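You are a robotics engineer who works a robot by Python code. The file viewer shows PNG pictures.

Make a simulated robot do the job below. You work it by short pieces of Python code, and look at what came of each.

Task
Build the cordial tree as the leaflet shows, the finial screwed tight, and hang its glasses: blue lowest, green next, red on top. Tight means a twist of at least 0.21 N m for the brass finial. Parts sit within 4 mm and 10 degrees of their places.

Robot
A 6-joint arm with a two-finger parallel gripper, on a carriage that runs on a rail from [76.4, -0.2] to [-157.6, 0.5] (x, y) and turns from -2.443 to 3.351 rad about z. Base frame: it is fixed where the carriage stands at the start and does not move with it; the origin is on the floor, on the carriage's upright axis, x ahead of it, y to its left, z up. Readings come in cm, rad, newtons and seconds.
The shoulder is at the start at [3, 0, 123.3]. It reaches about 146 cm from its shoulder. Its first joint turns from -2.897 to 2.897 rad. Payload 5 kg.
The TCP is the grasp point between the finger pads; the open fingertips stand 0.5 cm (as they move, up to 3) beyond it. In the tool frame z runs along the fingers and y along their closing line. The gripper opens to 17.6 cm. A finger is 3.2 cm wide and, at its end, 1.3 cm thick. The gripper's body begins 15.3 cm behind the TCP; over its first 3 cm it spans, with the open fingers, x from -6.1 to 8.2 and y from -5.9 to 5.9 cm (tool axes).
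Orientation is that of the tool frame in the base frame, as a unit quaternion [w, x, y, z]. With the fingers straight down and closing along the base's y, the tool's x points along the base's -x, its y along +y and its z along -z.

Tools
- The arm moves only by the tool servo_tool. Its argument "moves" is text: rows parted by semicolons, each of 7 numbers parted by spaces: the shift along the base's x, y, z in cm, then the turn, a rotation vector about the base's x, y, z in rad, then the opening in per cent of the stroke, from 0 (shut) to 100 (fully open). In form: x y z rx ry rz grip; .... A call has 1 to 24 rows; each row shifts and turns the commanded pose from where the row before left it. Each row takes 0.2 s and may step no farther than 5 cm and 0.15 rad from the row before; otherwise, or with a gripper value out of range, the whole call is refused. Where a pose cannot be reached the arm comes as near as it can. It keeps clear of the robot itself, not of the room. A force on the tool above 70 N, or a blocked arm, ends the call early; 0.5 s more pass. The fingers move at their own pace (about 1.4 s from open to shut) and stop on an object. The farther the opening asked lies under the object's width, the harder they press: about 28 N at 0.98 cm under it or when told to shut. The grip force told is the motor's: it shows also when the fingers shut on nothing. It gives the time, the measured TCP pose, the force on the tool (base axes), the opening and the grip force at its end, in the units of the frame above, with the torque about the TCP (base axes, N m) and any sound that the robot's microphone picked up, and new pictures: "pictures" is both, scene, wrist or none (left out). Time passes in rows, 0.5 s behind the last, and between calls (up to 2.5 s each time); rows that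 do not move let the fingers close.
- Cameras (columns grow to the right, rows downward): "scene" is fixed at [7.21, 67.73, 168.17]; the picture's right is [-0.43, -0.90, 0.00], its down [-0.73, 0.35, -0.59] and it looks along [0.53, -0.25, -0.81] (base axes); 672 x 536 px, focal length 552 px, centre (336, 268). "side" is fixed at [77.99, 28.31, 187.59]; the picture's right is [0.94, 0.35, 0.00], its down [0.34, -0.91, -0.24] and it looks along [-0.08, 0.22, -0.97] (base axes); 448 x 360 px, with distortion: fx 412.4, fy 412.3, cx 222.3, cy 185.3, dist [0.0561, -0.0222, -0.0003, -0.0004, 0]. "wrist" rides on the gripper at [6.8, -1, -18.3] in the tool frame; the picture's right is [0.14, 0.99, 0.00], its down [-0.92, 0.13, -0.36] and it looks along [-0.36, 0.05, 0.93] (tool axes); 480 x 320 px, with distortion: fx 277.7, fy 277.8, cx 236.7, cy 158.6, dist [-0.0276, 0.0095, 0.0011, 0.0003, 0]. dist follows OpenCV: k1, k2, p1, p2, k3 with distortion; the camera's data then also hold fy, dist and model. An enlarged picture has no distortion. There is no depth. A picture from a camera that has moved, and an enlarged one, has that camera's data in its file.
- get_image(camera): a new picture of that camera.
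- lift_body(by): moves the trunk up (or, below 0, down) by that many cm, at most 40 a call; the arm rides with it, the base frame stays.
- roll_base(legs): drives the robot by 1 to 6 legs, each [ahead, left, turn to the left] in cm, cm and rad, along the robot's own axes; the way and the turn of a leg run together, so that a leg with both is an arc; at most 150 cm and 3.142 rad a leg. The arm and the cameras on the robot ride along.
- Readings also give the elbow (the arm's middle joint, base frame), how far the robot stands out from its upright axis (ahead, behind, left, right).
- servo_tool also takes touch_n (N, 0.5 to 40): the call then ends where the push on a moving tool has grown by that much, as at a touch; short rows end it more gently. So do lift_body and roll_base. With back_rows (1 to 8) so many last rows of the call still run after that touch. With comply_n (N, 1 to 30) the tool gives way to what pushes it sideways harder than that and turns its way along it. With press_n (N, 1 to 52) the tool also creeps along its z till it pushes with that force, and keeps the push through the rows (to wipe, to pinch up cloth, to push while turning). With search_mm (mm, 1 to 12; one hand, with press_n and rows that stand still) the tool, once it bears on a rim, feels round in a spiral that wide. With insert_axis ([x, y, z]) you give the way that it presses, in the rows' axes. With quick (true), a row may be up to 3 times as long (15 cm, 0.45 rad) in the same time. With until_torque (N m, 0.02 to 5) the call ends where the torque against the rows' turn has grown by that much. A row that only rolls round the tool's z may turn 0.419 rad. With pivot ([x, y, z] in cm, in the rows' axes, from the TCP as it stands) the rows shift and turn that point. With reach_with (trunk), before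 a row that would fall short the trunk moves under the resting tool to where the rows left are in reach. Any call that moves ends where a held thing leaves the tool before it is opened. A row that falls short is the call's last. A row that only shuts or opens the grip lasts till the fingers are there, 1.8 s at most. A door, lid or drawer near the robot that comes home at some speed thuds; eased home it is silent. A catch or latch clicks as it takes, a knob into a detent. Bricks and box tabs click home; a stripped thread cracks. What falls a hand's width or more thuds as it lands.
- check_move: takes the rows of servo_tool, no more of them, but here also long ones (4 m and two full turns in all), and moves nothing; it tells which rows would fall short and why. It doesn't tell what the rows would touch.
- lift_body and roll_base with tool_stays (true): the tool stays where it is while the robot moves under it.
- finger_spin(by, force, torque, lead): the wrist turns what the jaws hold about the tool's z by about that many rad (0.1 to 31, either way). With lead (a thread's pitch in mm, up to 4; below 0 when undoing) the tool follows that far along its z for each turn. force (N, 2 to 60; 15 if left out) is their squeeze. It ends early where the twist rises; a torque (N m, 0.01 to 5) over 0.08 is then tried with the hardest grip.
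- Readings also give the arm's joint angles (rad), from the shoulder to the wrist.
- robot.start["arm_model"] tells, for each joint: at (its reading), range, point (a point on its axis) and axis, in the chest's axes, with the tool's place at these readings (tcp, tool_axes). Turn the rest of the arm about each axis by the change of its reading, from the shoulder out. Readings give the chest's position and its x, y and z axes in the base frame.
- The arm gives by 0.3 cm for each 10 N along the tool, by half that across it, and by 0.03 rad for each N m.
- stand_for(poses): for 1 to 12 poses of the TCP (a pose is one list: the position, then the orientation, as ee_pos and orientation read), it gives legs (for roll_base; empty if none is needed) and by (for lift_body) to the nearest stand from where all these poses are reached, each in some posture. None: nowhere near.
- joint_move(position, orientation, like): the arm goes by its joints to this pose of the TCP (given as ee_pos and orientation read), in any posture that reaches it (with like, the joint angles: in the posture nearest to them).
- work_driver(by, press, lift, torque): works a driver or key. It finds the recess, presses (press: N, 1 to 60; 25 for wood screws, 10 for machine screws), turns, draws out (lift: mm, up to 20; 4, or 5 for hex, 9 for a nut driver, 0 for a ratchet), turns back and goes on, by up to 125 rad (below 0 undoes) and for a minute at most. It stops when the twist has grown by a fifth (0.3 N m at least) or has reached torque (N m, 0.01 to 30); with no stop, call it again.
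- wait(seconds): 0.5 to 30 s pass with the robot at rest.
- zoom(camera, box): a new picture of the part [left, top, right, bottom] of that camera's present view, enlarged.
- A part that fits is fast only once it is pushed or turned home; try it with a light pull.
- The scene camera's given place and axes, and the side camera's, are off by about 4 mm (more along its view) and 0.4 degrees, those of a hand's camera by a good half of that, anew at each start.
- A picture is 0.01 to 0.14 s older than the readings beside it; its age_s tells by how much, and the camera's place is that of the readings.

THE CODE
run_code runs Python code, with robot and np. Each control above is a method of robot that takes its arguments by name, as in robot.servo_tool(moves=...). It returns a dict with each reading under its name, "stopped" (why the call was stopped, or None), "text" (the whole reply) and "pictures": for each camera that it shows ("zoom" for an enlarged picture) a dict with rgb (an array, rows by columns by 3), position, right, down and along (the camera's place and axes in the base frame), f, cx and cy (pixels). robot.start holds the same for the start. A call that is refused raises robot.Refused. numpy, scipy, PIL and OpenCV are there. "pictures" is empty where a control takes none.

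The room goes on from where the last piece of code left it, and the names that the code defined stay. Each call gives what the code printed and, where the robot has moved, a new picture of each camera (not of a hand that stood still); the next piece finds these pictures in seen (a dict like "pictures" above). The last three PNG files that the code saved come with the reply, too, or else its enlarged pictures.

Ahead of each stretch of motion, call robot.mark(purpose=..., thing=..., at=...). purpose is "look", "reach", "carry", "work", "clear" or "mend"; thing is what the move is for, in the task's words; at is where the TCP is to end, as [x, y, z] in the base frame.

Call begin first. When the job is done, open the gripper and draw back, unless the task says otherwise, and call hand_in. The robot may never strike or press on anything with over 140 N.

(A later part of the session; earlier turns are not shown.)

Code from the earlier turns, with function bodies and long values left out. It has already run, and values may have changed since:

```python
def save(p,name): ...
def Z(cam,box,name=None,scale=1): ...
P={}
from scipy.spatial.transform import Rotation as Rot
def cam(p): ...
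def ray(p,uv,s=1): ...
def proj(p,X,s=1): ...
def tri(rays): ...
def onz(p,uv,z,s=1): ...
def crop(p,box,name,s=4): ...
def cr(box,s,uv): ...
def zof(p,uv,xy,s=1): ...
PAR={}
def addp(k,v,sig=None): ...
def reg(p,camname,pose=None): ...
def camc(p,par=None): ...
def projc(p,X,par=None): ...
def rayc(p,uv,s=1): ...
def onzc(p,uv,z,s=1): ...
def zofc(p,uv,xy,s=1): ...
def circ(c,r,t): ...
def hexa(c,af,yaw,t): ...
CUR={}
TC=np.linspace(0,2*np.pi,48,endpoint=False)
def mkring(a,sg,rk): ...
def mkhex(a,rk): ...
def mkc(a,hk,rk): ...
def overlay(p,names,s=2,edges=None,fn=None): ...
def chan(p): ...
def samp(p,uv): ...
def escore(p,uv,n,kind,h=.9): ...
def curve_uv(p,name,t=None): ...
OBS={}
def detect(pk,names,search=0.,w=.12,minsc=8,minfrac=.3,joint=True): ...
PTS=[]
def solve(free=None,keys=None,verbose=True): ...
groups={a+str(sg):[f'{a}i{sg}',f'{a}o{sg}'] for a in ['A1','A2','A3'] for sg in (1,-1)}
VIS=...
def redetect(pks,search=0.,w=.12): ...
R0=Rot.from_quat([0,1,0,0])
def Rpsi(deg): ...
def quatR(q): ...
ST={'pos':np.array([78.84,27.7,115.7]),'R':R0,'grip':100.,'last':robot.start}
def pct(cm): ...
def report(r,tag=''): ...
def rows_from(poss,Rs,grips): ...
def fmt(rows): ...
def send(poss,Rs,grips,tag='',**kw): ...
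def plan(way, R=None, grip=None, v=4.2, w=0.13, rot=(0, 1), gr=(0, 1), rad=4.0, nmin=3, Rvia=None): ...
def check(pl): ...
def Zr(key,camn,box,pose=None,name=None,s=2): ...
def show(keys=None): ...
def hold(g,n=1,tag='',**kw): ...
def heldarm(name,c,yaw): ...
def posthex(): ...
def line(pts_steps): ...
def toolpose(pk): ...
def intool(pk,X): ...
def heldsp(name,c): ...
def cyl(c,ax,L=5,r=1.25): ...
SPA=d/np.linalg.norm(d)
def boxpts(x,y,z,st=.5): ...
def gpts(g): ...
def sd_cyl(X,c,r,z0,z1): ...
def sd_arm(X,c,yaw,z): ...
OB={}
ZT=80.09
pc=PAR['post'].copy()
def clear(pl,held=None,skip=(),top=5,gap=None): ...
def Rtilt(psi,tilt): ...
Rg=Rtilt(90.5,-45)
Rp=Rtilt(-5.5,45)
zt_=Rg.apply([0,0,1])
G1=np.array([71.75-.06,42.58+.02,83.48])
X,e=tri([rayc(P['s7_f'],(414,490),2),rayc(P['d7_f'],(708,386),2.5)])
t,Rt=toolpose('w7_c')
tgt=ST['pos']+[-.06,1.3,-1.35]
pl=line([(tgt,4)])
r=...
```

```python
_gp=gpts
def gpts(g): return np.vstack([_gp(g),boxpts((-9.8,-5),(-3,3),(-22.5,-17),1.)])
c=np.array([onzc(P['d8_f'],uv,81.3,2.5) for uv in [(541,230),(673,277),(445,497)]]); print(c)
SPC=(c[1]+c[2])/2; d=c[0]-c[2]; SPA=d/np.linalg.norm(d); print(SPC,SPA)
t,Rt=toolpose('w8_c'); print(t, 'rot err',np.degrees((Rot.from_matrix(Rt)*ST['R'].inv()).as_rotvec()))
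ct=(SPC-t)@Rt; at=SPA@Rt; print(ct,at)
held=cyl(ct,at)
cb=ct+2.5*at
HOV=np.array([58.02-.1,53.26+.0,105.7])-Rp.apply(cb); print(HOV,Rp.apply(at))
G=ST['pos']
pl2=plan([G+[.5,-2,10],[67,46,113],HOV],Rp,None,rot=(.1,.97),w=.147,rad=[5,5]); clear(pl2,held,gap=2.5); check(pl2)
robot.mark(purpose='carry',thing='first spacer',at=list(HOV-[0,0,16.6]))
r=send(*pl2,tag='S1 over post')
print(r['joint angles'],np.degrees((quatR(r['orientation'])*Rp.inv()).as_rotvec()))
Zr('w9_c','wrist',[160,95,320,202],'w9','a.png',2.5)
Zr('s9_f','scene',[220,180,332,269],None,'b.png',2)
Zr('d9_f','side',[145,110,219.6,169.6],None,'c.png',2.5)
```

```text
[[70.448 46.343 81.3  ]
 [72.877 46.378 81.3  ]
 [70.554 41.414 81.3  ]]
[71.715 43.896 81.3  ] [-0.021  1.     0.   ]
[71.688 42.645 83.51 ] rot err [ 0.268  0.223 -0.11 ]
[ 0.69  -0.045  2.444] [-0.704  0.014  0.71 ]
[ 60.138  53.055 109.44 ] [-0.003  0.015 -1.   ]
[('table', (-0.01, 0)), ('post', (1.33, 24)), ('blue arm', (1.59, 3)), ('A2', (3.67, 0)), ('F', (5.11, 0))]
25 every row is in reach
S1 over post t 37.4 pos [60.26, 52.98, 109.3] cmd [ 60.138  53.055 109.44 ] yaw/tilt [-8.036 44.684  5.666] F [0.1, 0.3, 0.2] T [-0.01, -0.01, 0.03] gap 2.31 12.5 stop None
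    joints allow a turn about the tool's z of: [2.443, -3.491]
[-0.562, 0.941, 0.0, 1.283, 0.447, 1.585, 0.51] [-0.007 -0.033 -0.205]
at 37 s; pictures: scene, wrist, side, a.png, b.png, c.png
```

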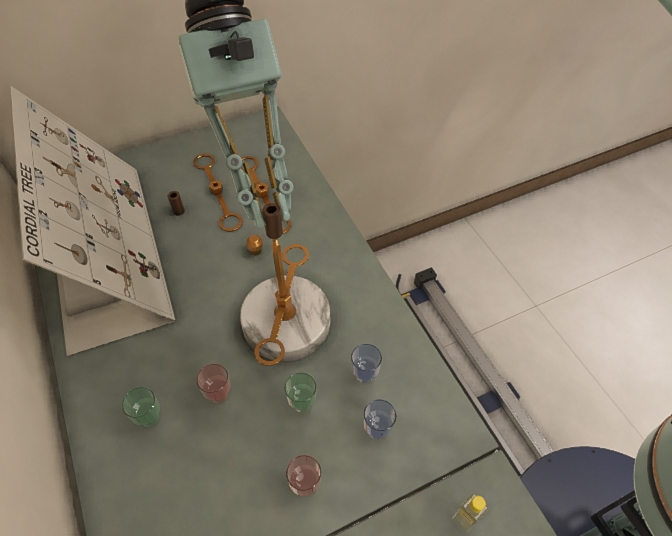

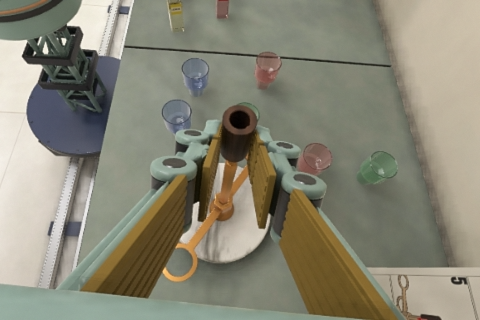

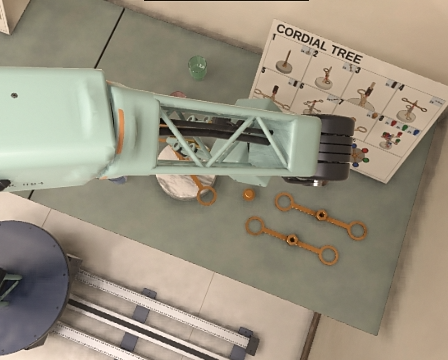

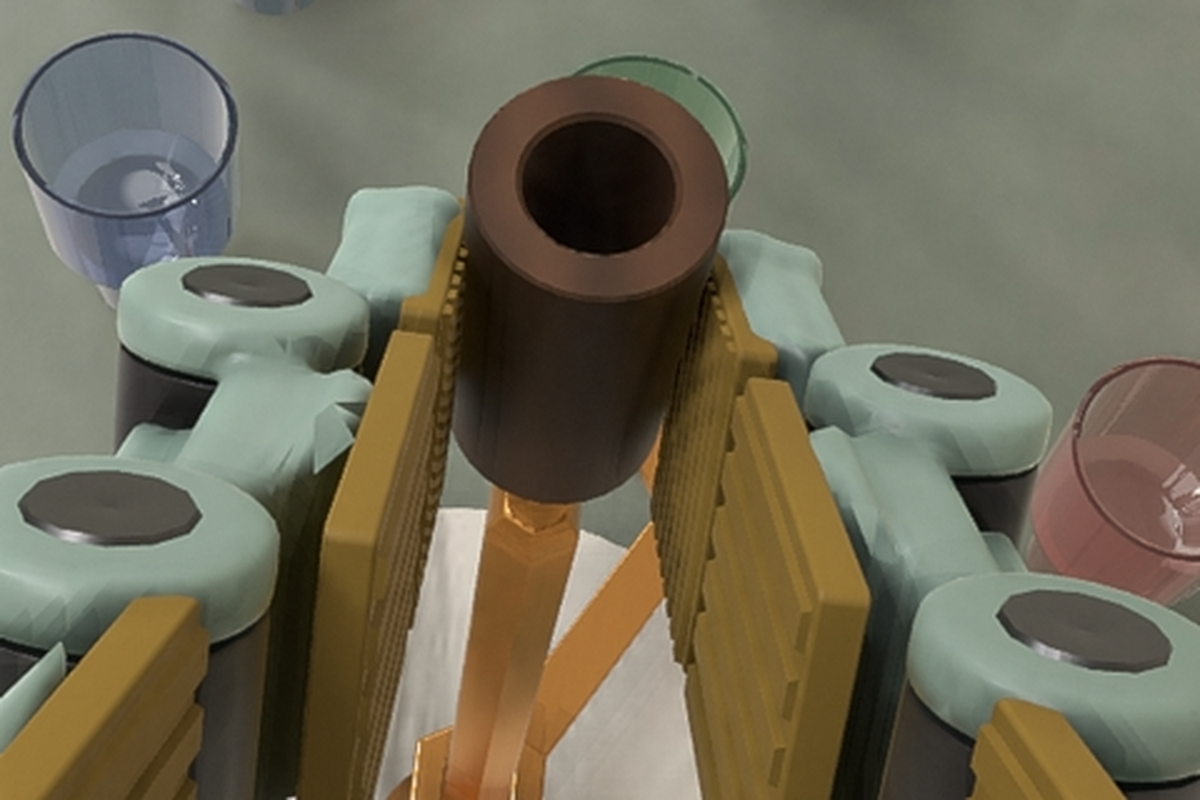

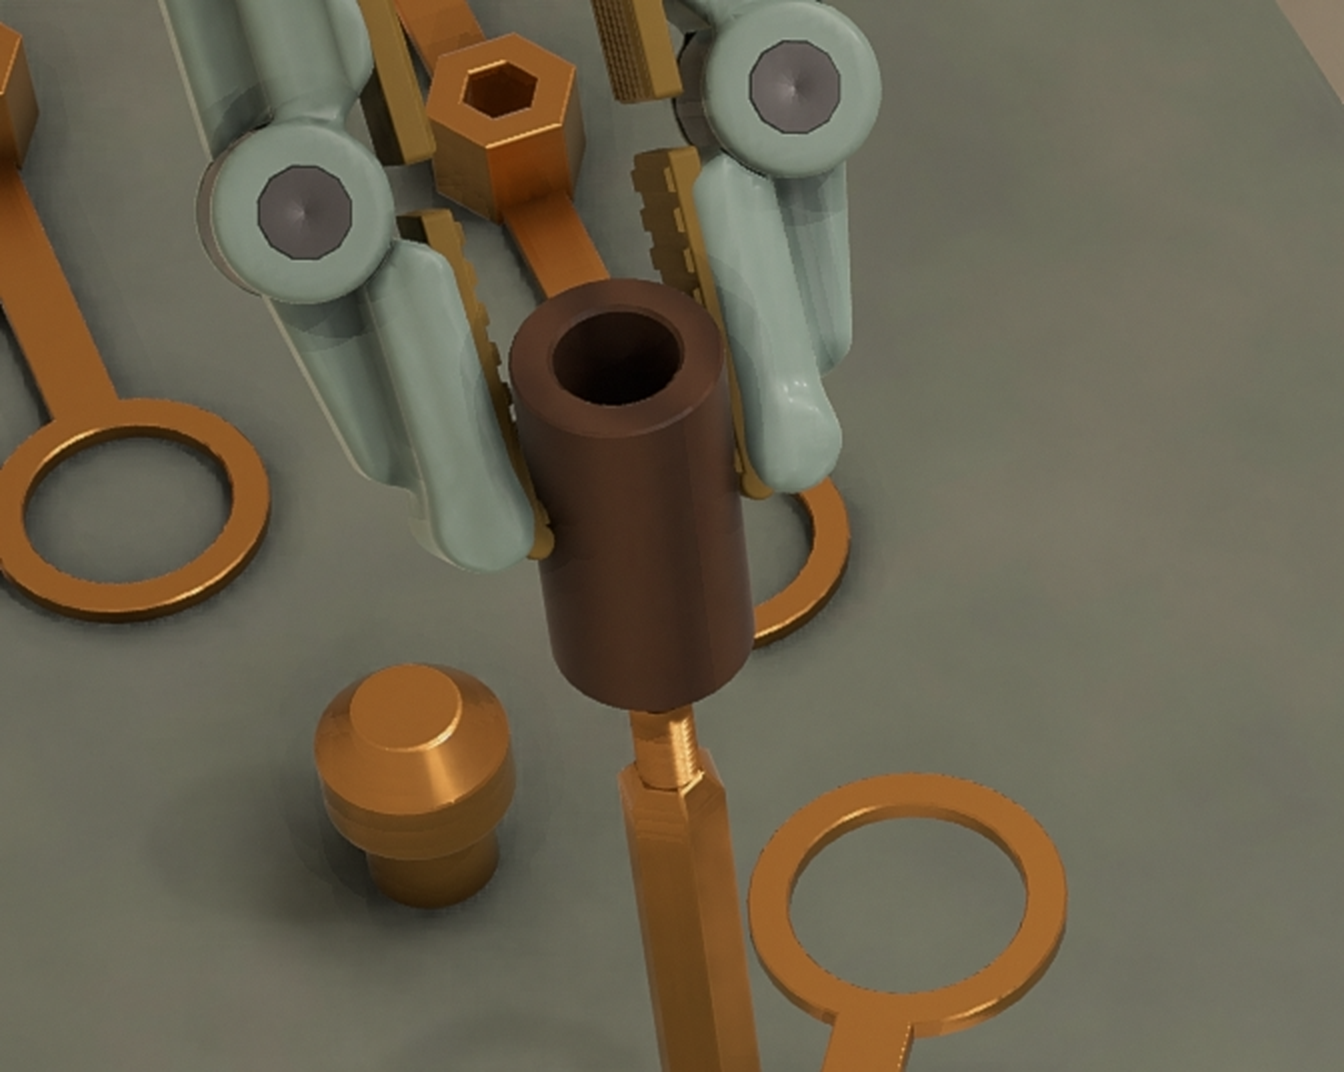

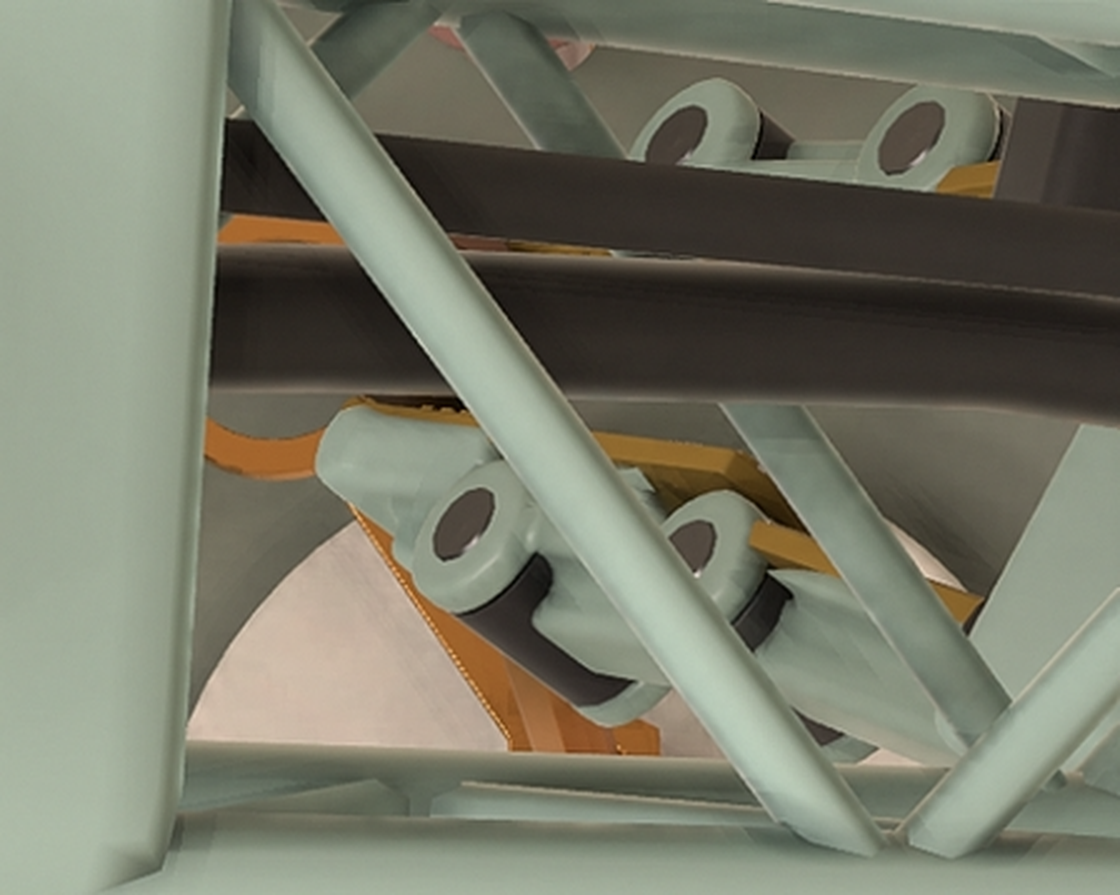

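```python
def heldcyl(name,c):   # c = centre of the bottom face
    addp(name,c); addp(name+'t',[0,0],.03)
    T=lambda q,X: Rot.from_rotvec([*q[name+'t'],0]).apply(X)+q[name]
    CUR[name+'i']=(lambda q,t:T(q,circ([0,0,q['sh'][0]],q['sri'][0],t)),TC,'in')
    CUR[name+'o']=(lambda q,t:T(q,circ([0,0,q['sh'][0]],q['sro'][0]-.02,t)),TC,'any')
    groups[name]=[name+'i',name+'o']
    for tag,az in (('s',165),('w',0),('v',175)):
        CUR[name+'b'+tag]=(lambda q,t:T(q,circ([0,0,0.02],q['sro'][0]-.02,t)),np.radians(az+np.linspace(-70,70,24)),'any'); groups[name+'b'+tag]=[name+'b'+tag]
heldcyl('HS2',[58.0,53.25,105.7])
Zr('w9_g','wrist',[150,45,300,145],'w9'); Zr('w9_h','wrist',[285,125,405,205],'w9'); Zr('w9_r','wrist',[145,205,265,285],'w9')
VIS.update({'w9_g':['b_1','b_2','r_2'],'w9_h':['g_far'],'w9_r':['B21']})
L=['w9_g','w9_h','w9_r']; redetect(L,.6,.1); sd=solve(); redetect(L,0,.08)
VIS.update({'w9_c':['HS2','HS2bw'],'s9_f':['HS2','HS2bs']})
L=['w9_c','s9_f']; redetect(L,.3,.08); sd=solve(); redetect(L,0,.05); sd=solve()
show(['zt','post','ztip','HS2','HS2t','sh','sro','pp_w9','pr_w9'])
N=['HS2i','HS2o']; st=circ([*PAR['post'],103.05],.4,TC)
overlay(P['w9_c'],N+['HS2bw',st],2.5,fn='a.png'); overlay(P['s9_f'],N+['HS2bs',st],2,fn='b.png')
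```

```text
w9_g b_1 [-0.174 -0.067]; w9_g b_2 [-0.195 -0.079]; w9_g r_2 [-0.237 -0.116]; w9_h g_far [-0.174 -0.132]; w9_r B21 [-0.062  0.039]; rms 0.5259930219616549 6559
w9_c HS2 [-0.064 -0.016]; w9_c HS2bw [-0.014 -0.014]; s9_f HS2 [0.07  0.001]; s9_f HS2bs [0.063 0.063]; rms 0.5316891452009455 6790
rms 0.5279887491740045 6778
zt [80.094] [0.083]
post [58.055 53.238] [0.064 0.089]
ztip [104.426] [0.076]
HS2 [ 57.98   53.216 105.678] [0.069 0.089 0.067]
HS2t [0.006 0.004] [0.003 0.003]
sh [4.943] [0.017]
sro [1.251] [0.003]
pp_w9 [-0.008  0.006 -0.006] [0.044 0.029 0.042]
pr_w9 [ 0.057 -0.027 -0.119] [0.001 0.001 0.001]
at 37 s; pictures: a.png, b.png
```

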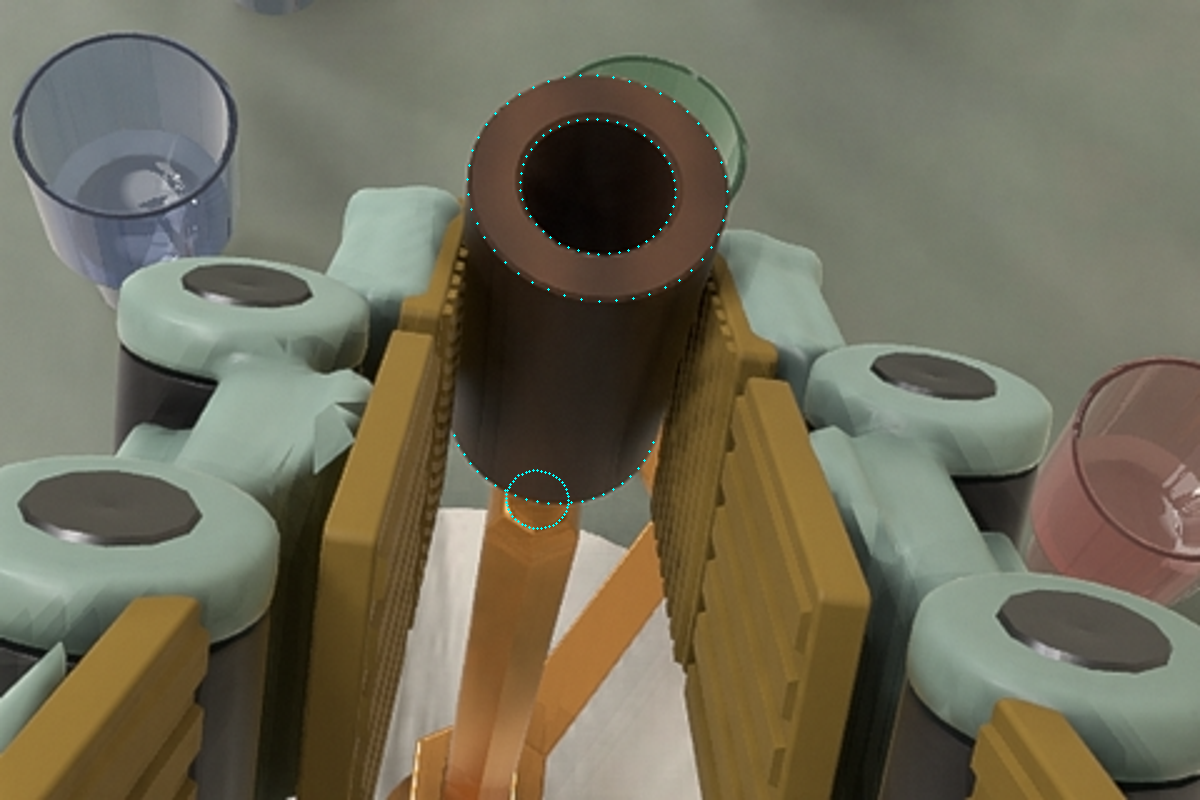

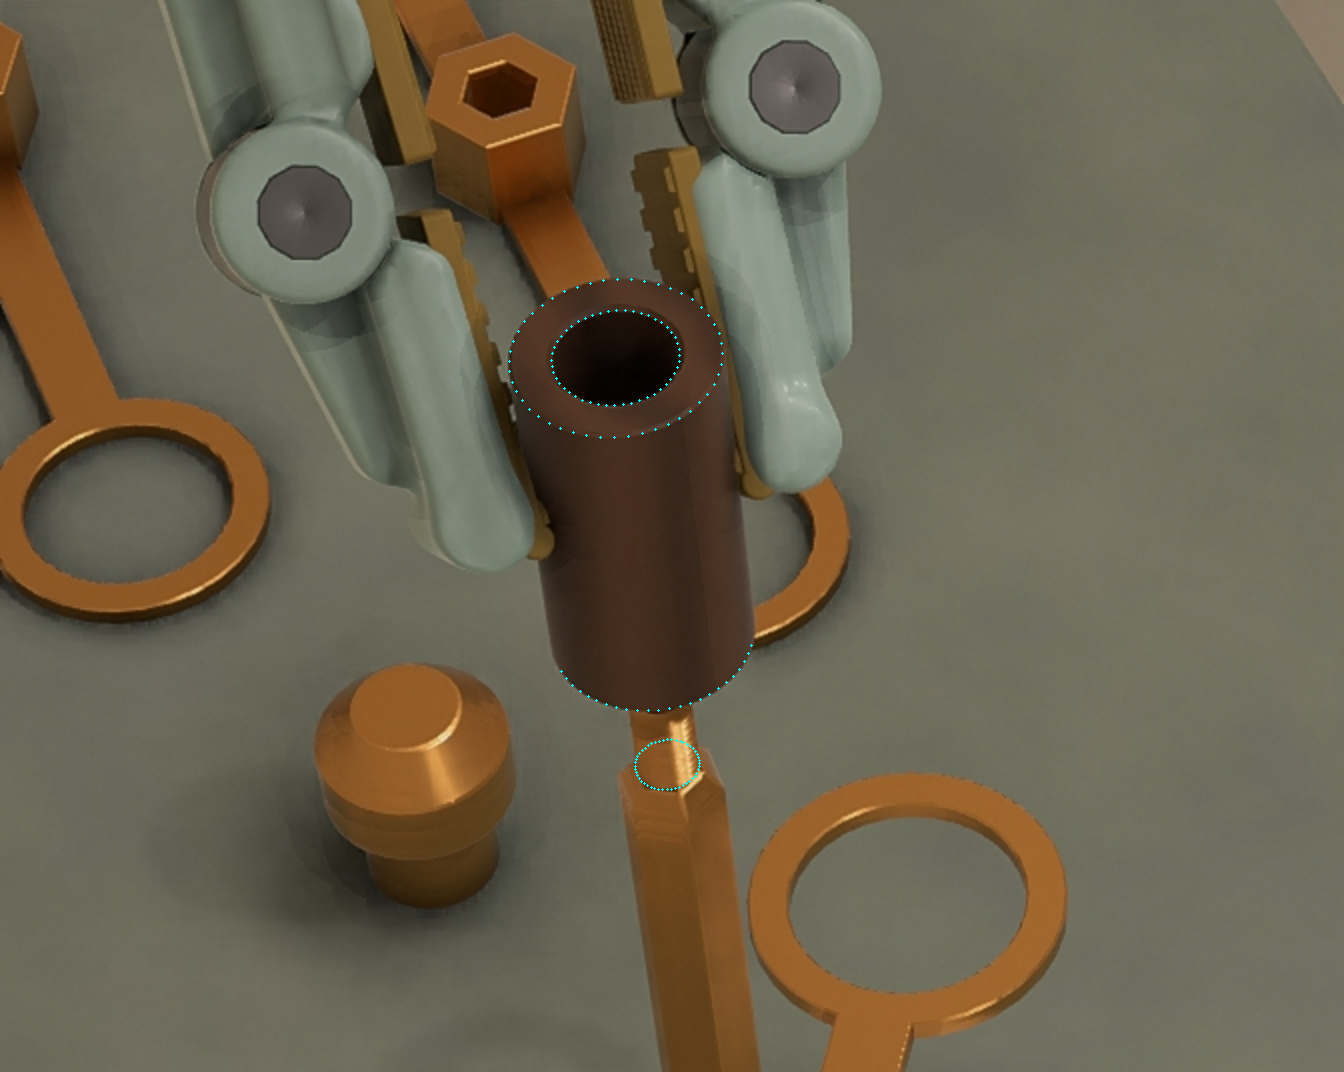

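```python
x,y,z=ST['pos']+[.06,.035,0]
pl=line([([x,y,z-1],2),([x,y,z-4],8),([x,y,z-15.9],7),([x,y,z-17.0],6)]); check(pl); clear(pl,gap=2.5,skip=['post'])
r=send(*pl,tag='S1 down',touch_n=6)
ST['pos'][:2]=[x,y]
Zr('s10_f','scene',[225,245,337,334],None,'b.png',2)
```

```text
23 every row is in reach
[('stack', (0.35, 22)), ('blue arm', (1.82, 22)), ('marble', (5.66, 22)), ('table', (9.17, 22)), ('r_mid', (13.37, 22))]
S1 down t 46.0 pos [60.25, 53.07, 92.79] cmd [60.25 53.07 92.79] yaw/tilt [-7.71  44.245  5.246] F [0.2, 0.1, -0.5] T [-0.03, -0.01, -0.03] gap 2.31 12.6 stop stopped in row 23: the force on the tool changed by as much as was asked; the commanded pose now lies on the row's line, as far along as the tool got
    joints allow a turn about the tool's z of: [2.443, -3.316] | stopped in row 23: the force on the tool changed by as much as was asked; the commanded pose now lies on the row's line, as far along as the tool got
at 46 s; pictures: scene, wrist, side, b.png
```

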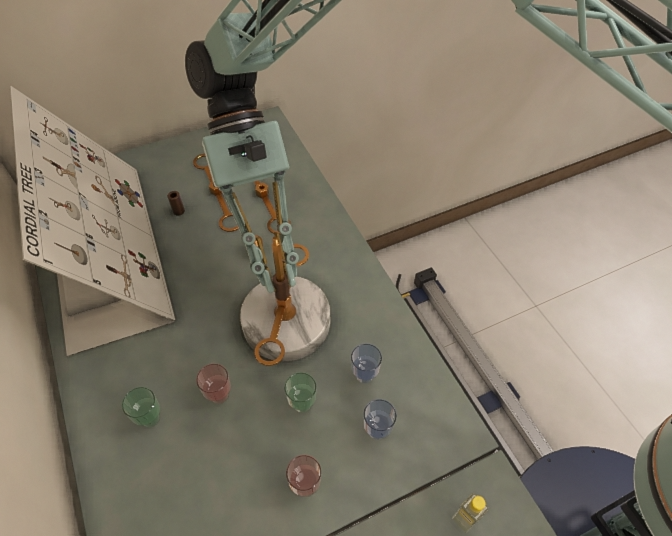

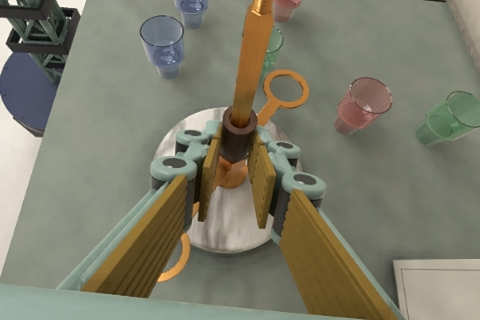

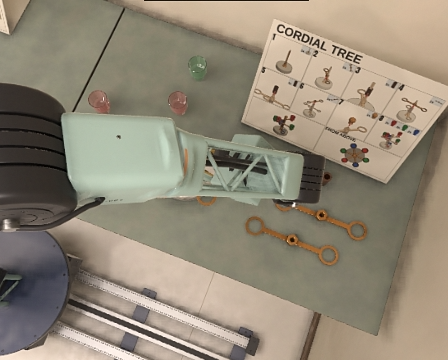

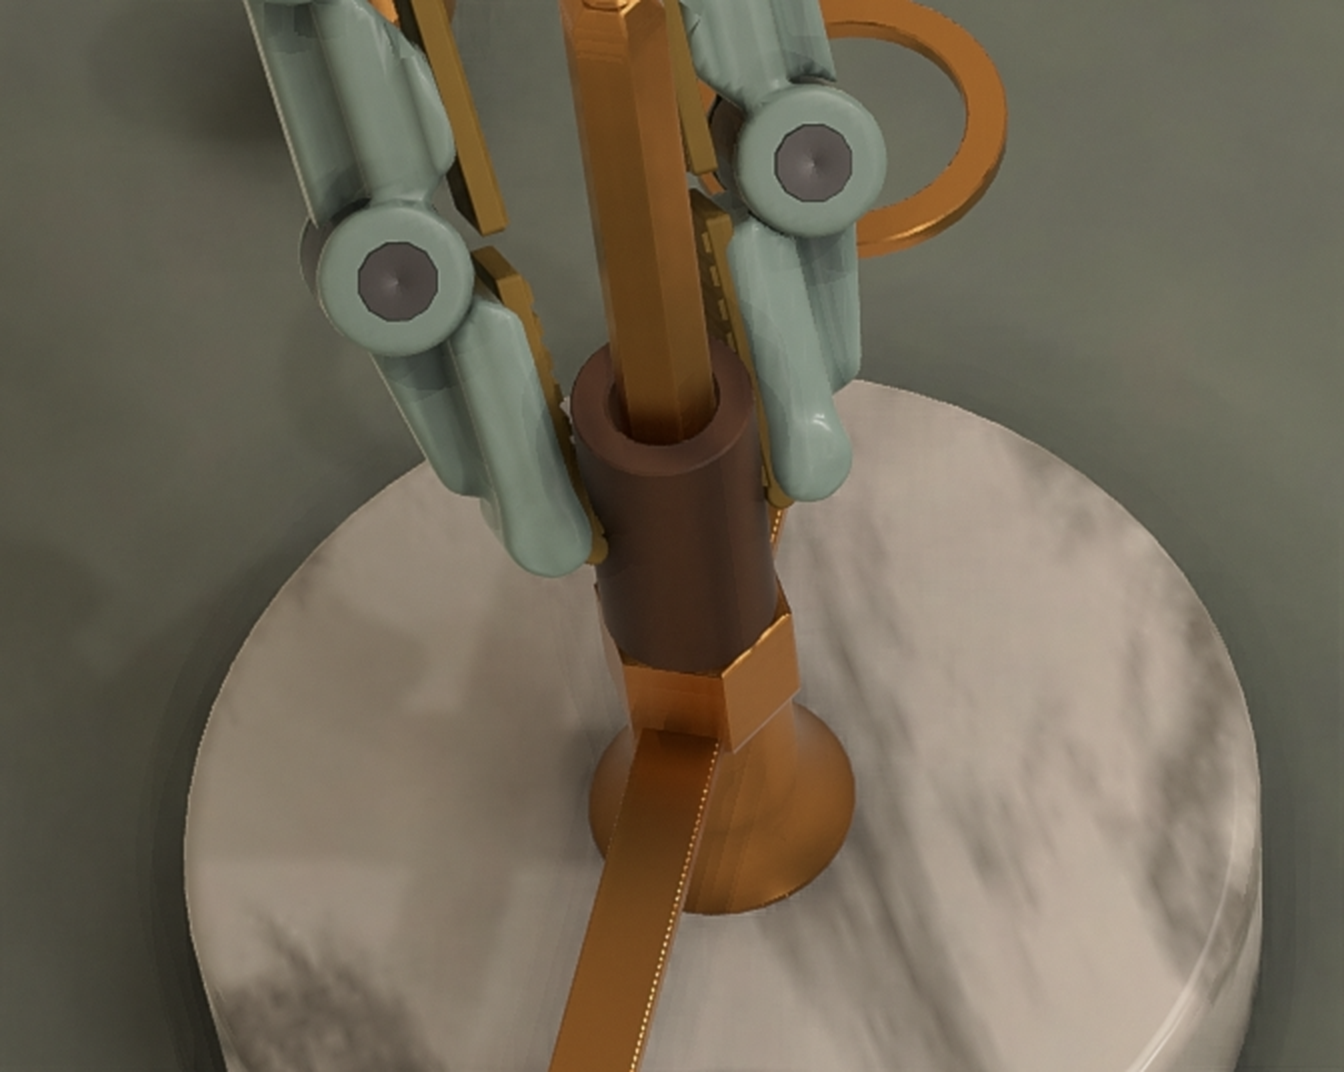

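```python
ST['R']=ST['R']*Rot.from_rotvec(np.radians([-.15,-.12,.12]))
show(['A2','A3','S2','F','post'])
OFF=np.array([-.08,.02])
OB['stack']=lambda X:sd_cyl(X,pc,1.3,83,94.1)
a=PAR['A2']; tgt=np.r_[a[:2]+OFF,83.6]; RA=Rpsi(np.degrees(a[2])-30)
robot.mark(purpose='clear',thing='first spacer',at=list(ST['pos']+[5,-.5,3]))
r=hold(pct(4.6),tag='open')
p=ST['pos']
pl=plan([p+[6,-.6,3],[tgt[0],tgt[1],93],tgt],RA,pct(4.4),rot=(.1,.78),rad=[3,6],v=4.0); clear(pl); check(pl)
robot.mark(purpose='reach',thing='second arm',at=list(tgt))
r=send(*pl,tag='at A2')
Zr('w11_c','wrist',[160,100,310,200],'w11','a.png',2.5)
Zr('s11_f','scene',[205,135,317,224],None,'b.png',2)
```

```text
A2 [90.117 45.585 -0.018] [0.061 0.087 0.001]
A3 [95.158 54.319 -0.027] [0.061 0.083 0.001]
S2 [92.937 63.482] [0.06 0.08]
F [75.816 52.47 ] [0.058 0.084]
post [58.055 53.238] [0.064 0.089]
open t 46.5 pos [60.24, 53.07, 92.79] cmd [60.198 53.09  92.79 ] yaw/tilt [-7.71  44.245  5.246] F [0.0, -0.6, 0.2] T [0.0, 0.0, 0.02] gap 4.57 0.1 stop None
    mean force: [-0.25, 0.21, 0.03] | joints allow a turn about the tool's z of: [2.443, -3.316]
[('A2', (0.56, 15)), ('table', (0.61, 15)), ('A2hub', (0.74, 15)), ('stack', (0.96, 1)), ('post', (1.56, 1))]
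16 every row is in reach
at A2 t 50.2 pos [90.08, 45.62, 83.58] cmd [90.037 45.605 83.6  ] yaw/tilt [-30.962   0.     -0.   ] F [-0.1, -0.7, -0.2] T [-0.01, -0.01, 0.03] gap 4.35 0.0 stop None
    joints allow a turn about the tool's z of: [1.92, -4.014]
at 50 s; pictures: scene, wrist, side, a.png, b.png
```

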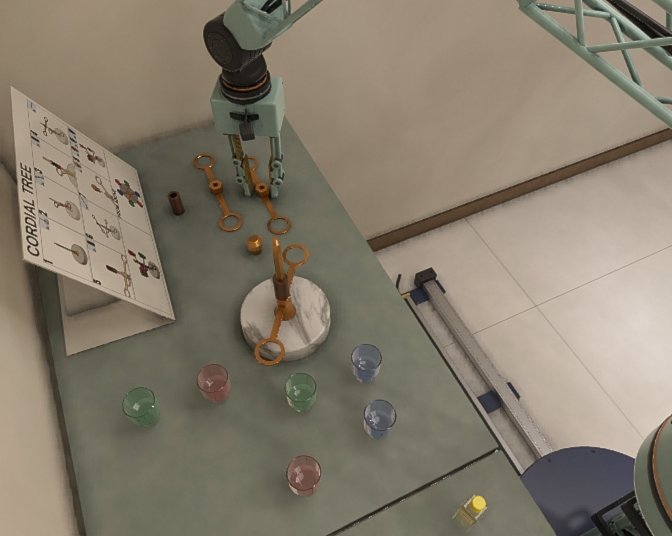

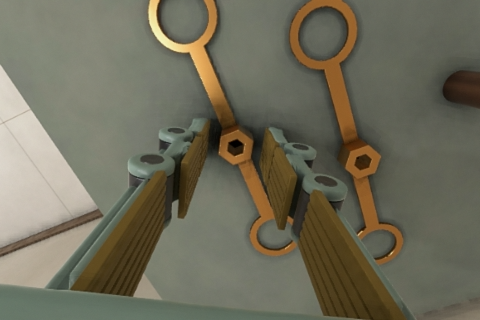

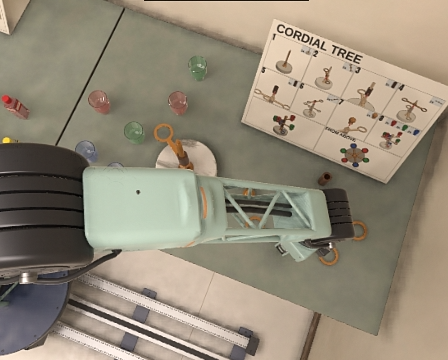

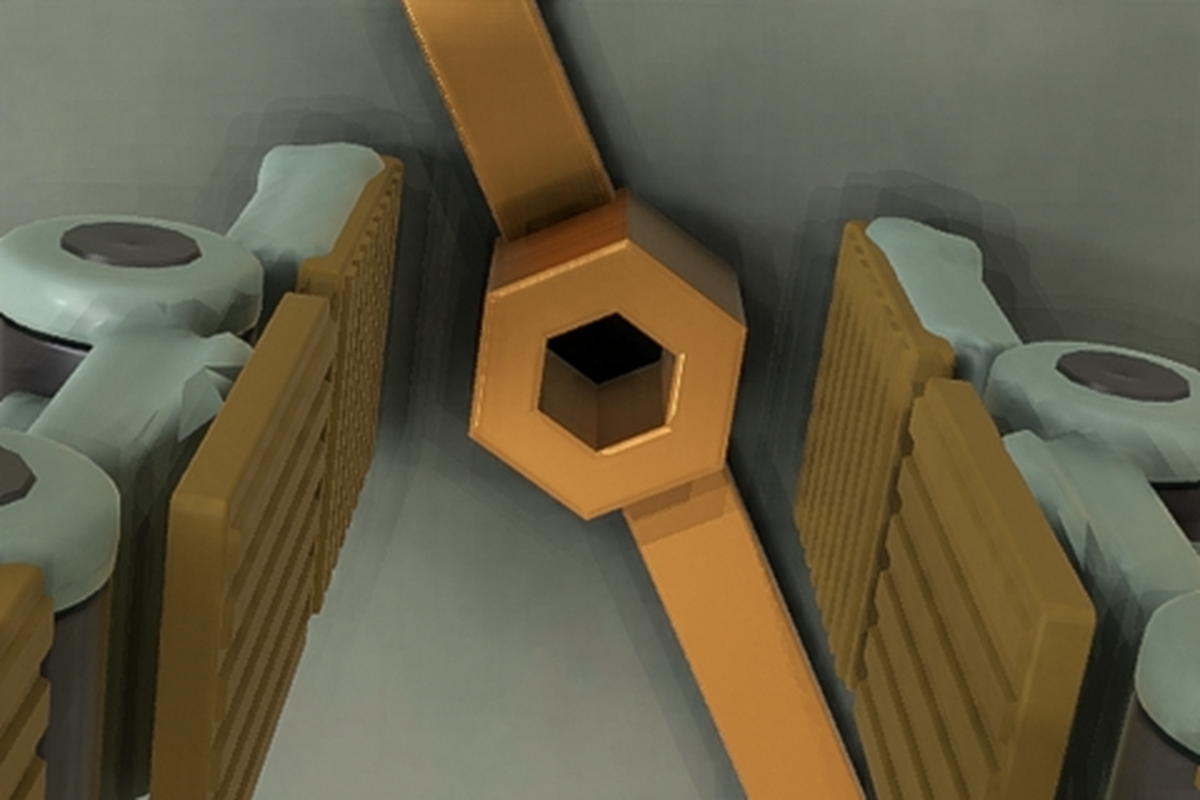

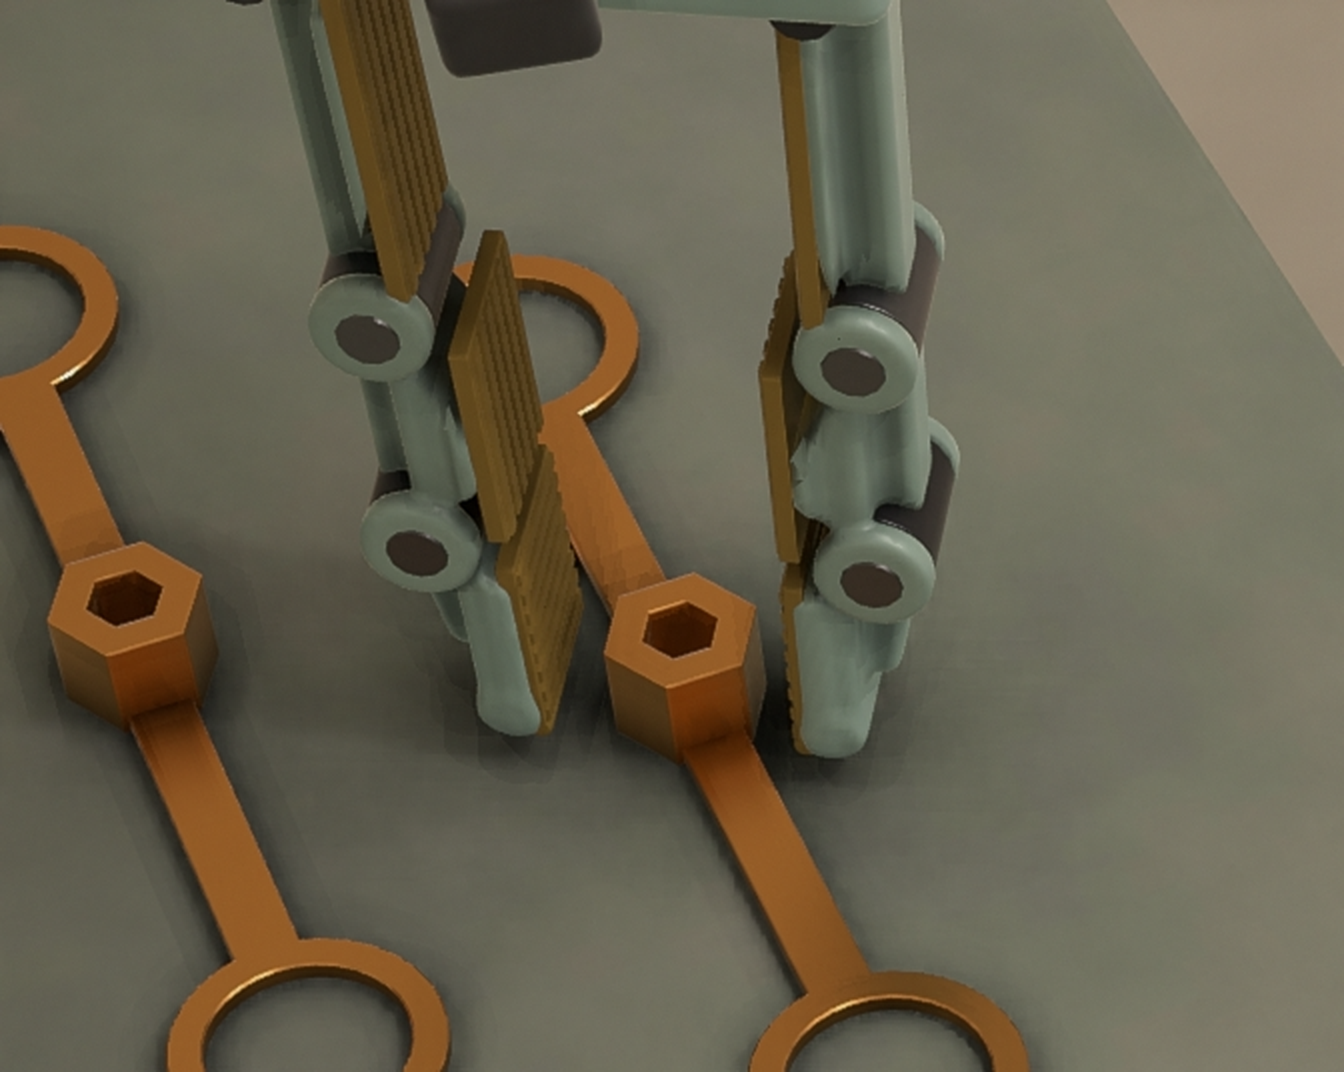

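```python
r=hold(0,tag='grip A2')
def armpts(yaw,dz):   # held arm outline in the tool frame; yaw = arm direction minus hand yaw
    X=np.vstack([circ([10,0,0],2.45,TC),circ([-10,0,0],2.45,TC),boxpts((-8,8),(-.6,.6),(0,.3)),circ([0,0,0],1.45,TC)])
    return R0.inv().apply(Rot.from_euler('z',yaw,degrees=True).apply(X)+[0,0,-dz])
for k in ['A2','A2hub']: OB.pop(k)
p=ST['pos']
pl=plan([[p[0],p[1],92],[76,48.9,110.5],[57.98,53.26,109.2]],Rpsi(-5.4),rot=(.18,.9),rad=[5,6]); clear(pl,armpts(30,3.5),gap=2.5); check(pl)
if 2.3<r['finger_gap']<2.7:
    robot.mark(purpose='carry',thing='second arm',at=[57.98,53.26,97.6])
    r=send(*pl,tag='A2 over post')
    Zr('w12_c','wrist',[180,90,300,170],'w12','a.png',2.5)
    Zr('s12_f','scene',[220,180,332,269],None,'b.png',2)
```

```text
grip A2 t 51.0 pos [90.08, 45.62, 83.58] cmd [90.037 45.605 83.6  ] yaw/tilt [-30.962   0.     -0.   ] F [0.5, 0.1, -0.3] T [-0.04, 0.09, 0.0] gap 2.48 27.6 stop None
    mean force: [-0.05, -0.05, -0.2] | joints allow a turn about the tool's z of: [1.92, -4.014]
[('table', (0.36, 0)), ('post', (1.25, 14)), ('F', (3.75, 2)), ('A3', (5.1, 0)), ('A3hub', (5.55, 0))]
15 every row is in reach
A2 over post t 54.4 pos [58.14, 53.22, 109.36] cmd [ 57.98  53.26 109.2 ] yaw/tilt [-5.387  0.011 -0.229] F [0.3, 0.1, -1.7] T [0.0, -0.02, 0.02] gap 2.48 27.5 stop None
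    joints allow a turn about the tool's z of: [2.094, -3.84]
at 54 s; pictures: scene, wrist, side, a.png, b.png
```

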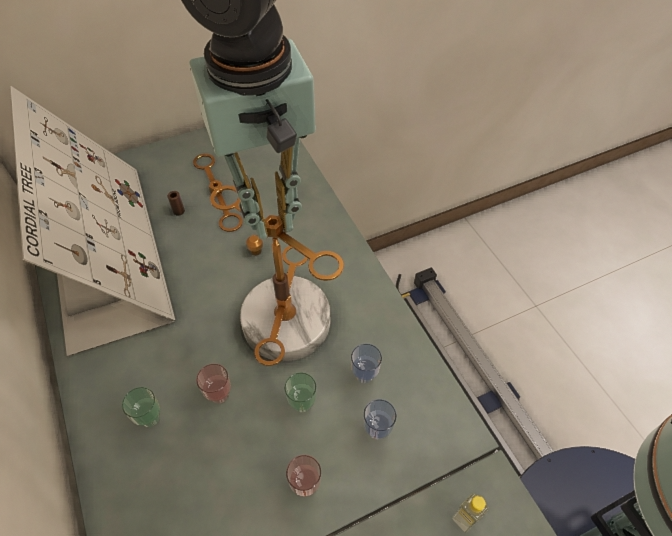

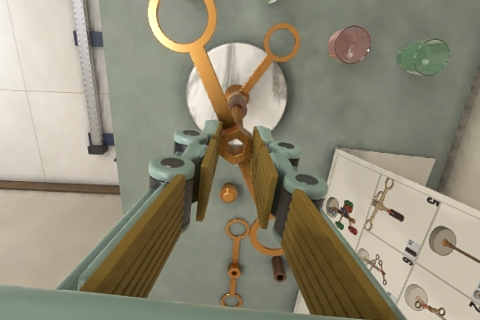

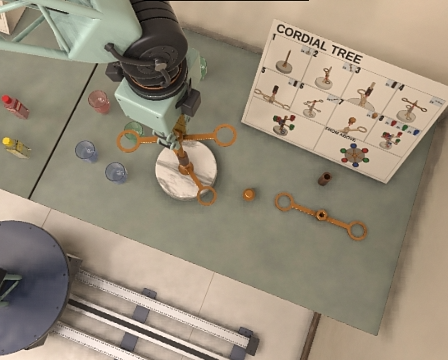

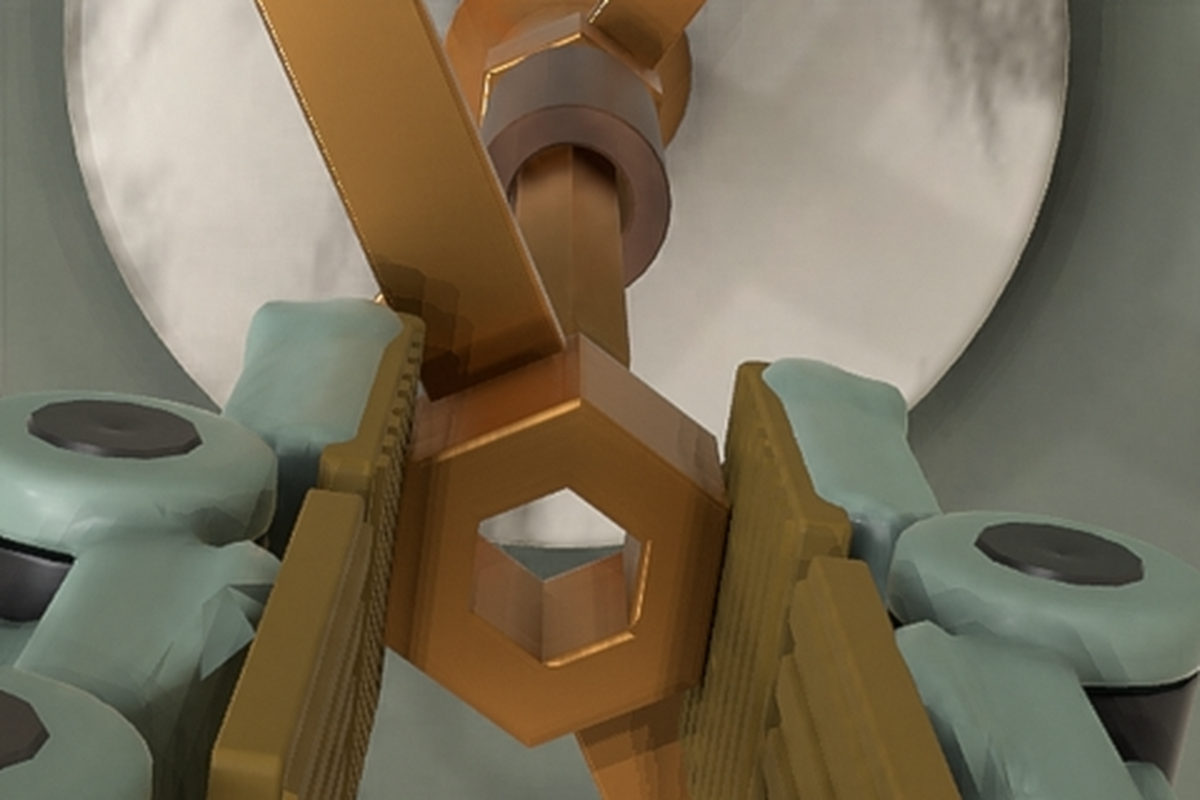

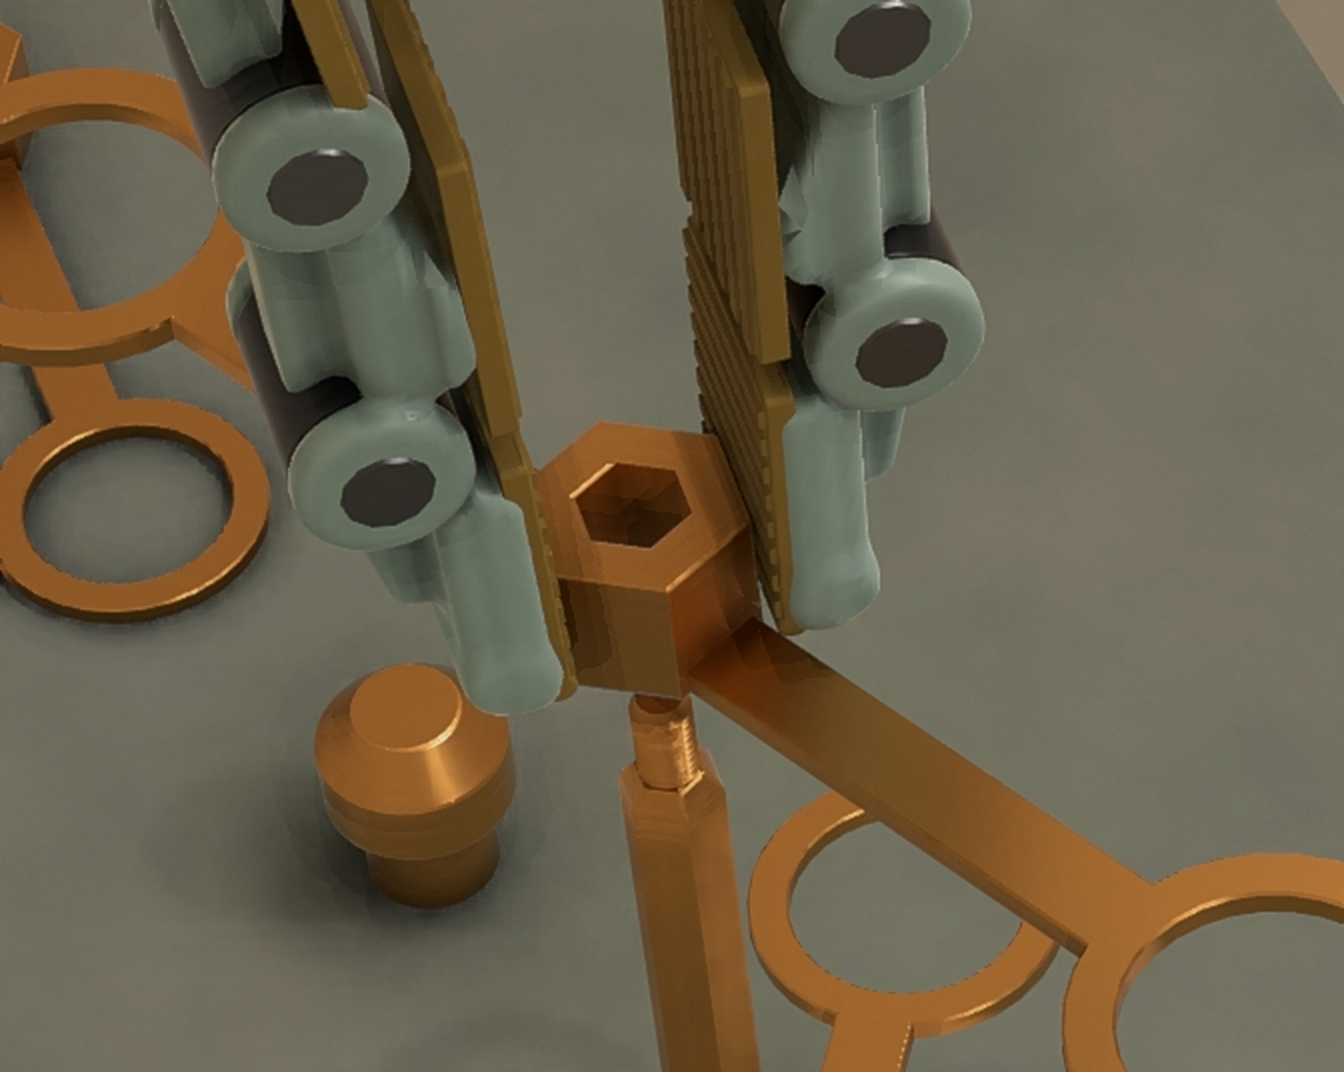

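```python
def local(L,free,search=.4,w=.08):
    global PTS
    sv=PTS; PTS=[]
    try:
        for s_,w_ in ((search,w),(0,w*.7)):
            redetect(L,s_,w_); out=solve(free=free,keys=[k for k in OBS if k[0] in L])
    finally: PTS=sv
    sd.update(out)
heldarm('H2',[58.1,53.2,105.85],np.radians(24.6))
Zr('w12_r','wrist',[130,0,250,80],'w12'); Zr('w12_q','wrist',[240,10,360,90],'w12'); Zr('w12_b','wrist',[170,175,300,285],'w12'); Zr('w12_g','wrist',[320,10,460,103],'w12')
Zr('s12_r','scene',[260,215,372,304]); Zr('d12_r','side',[175,110,249.6,169.6]); Zr('d12_q','side',[105,110,179.6,169.6])
VIS.update({'w12_c':['H2h'],'w12_r':['H2-1'],'w12_q':['B2-1'],'w12_b':['F','A3-1','A3h','S2'],'w12_g':['g_far','r_mid'],'s12_f':['H2h'],'s12_r':['H2-1'],'d12_r':['H21'],'d12_q':['H2-1']})
local([k for k in VIS if '12_' in k],['H2','H2t','pp_w12','pr_w12'])
show(['post','H2','H2t','pp_w12','pr_w12']); print(np.degrees(PAR['H2'][3]),intool('w12_c',PAR['H2'][:3]),toolpose('w12_c')[0])
```

```text
w12_c H2h [0.02 0.14]; w12_r H2-1 [-0.    0.16]; w12_q B2-1 [0.012 0.012]; w12_b F [-0.029 -0.09 ]; w12_b A3-1 [-0.048 -0.119]; w12_b A3h [ 0.038 -0.108]; w12_b S2 [-0.057 -0.125]; w12_g g_far [-0.026 -0.026]; w12_g r_mid [-0.031  0.051]; s12_f H2h [-0.019 -0.066]; s12_r H2-1 [-0.03 -0.1 ]; d12_r H21 [0.051 0.12 ]; d12_q H2-1 [0.083 0.083]; rms 0.6868543402942936 934
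rms 0.6206741766244993 921
post [58.055 53.238] [0.064 0.089]
H2 [ 58.19   53.171 105.857   0.428] [0.005 0.006 0.012 0.001]
H2t [-0.004 -0.001] [0.003 0.002]
pp_w12 [-0.11  -0.048  0.059] [0.011 0.015 0.014]
pr_w12 [ 0.054 -0.121  0.002] [0. 0. 0.]
24.513473747578466 [-0.065 -0.01   3.587] [ 58.124  53.207 109.443]
at 54 s; pictures: 135_zoom.png, 136_zoom.png, 137_zoom.png
```

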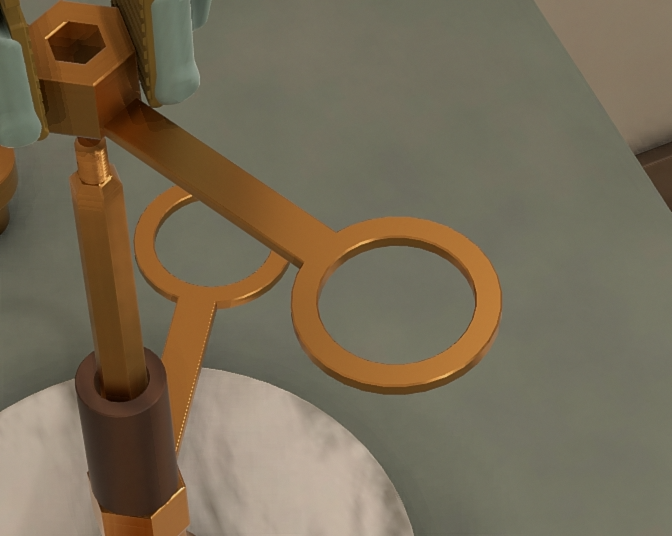

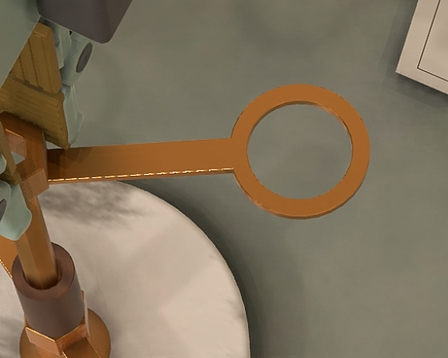

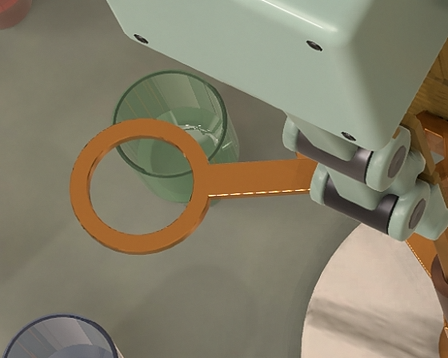

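```python
x,y,z=ST['pos']+[-.13,.06,0]
pl=line([([x,y,z-.8],2),([x,y,z-4.2],9),([x,y,z-11.1],5),([x,y,z-12.3],6)])
r=send(*pl,tag='A2 down',touch_n=8)
ST['pos'][:2]=[x,y]; print('expected',z-11.78)
Zr('s13_f','scene',[225,230,350,330],None,'b.png',2)
```

```text
A2 down t 61.1 pos [58.08, 53.3, 97.67] cmd [58.08 53.3  97.67] yaw/tilt [-5.387 -0.109 -0.12 ] F [0.2, -0.4, 0.2] T [-0.01, -0.05, -0.04] gap 2.48 27.3 stop stopped in row 22: the force on the tool changed by as much as was asked; the commanded pose now lies on the row's line, as far along as the tool got
    joints allow a turn about the tool's z of: [2.094, -3.84] | stopped in row 22: the force on the tool changed by as much as was asked; the commanded pose now lies on the row's line, as far along as the tool got
expected 97.42
at 61 s; pictures: scene, wrist, side, b.png
```

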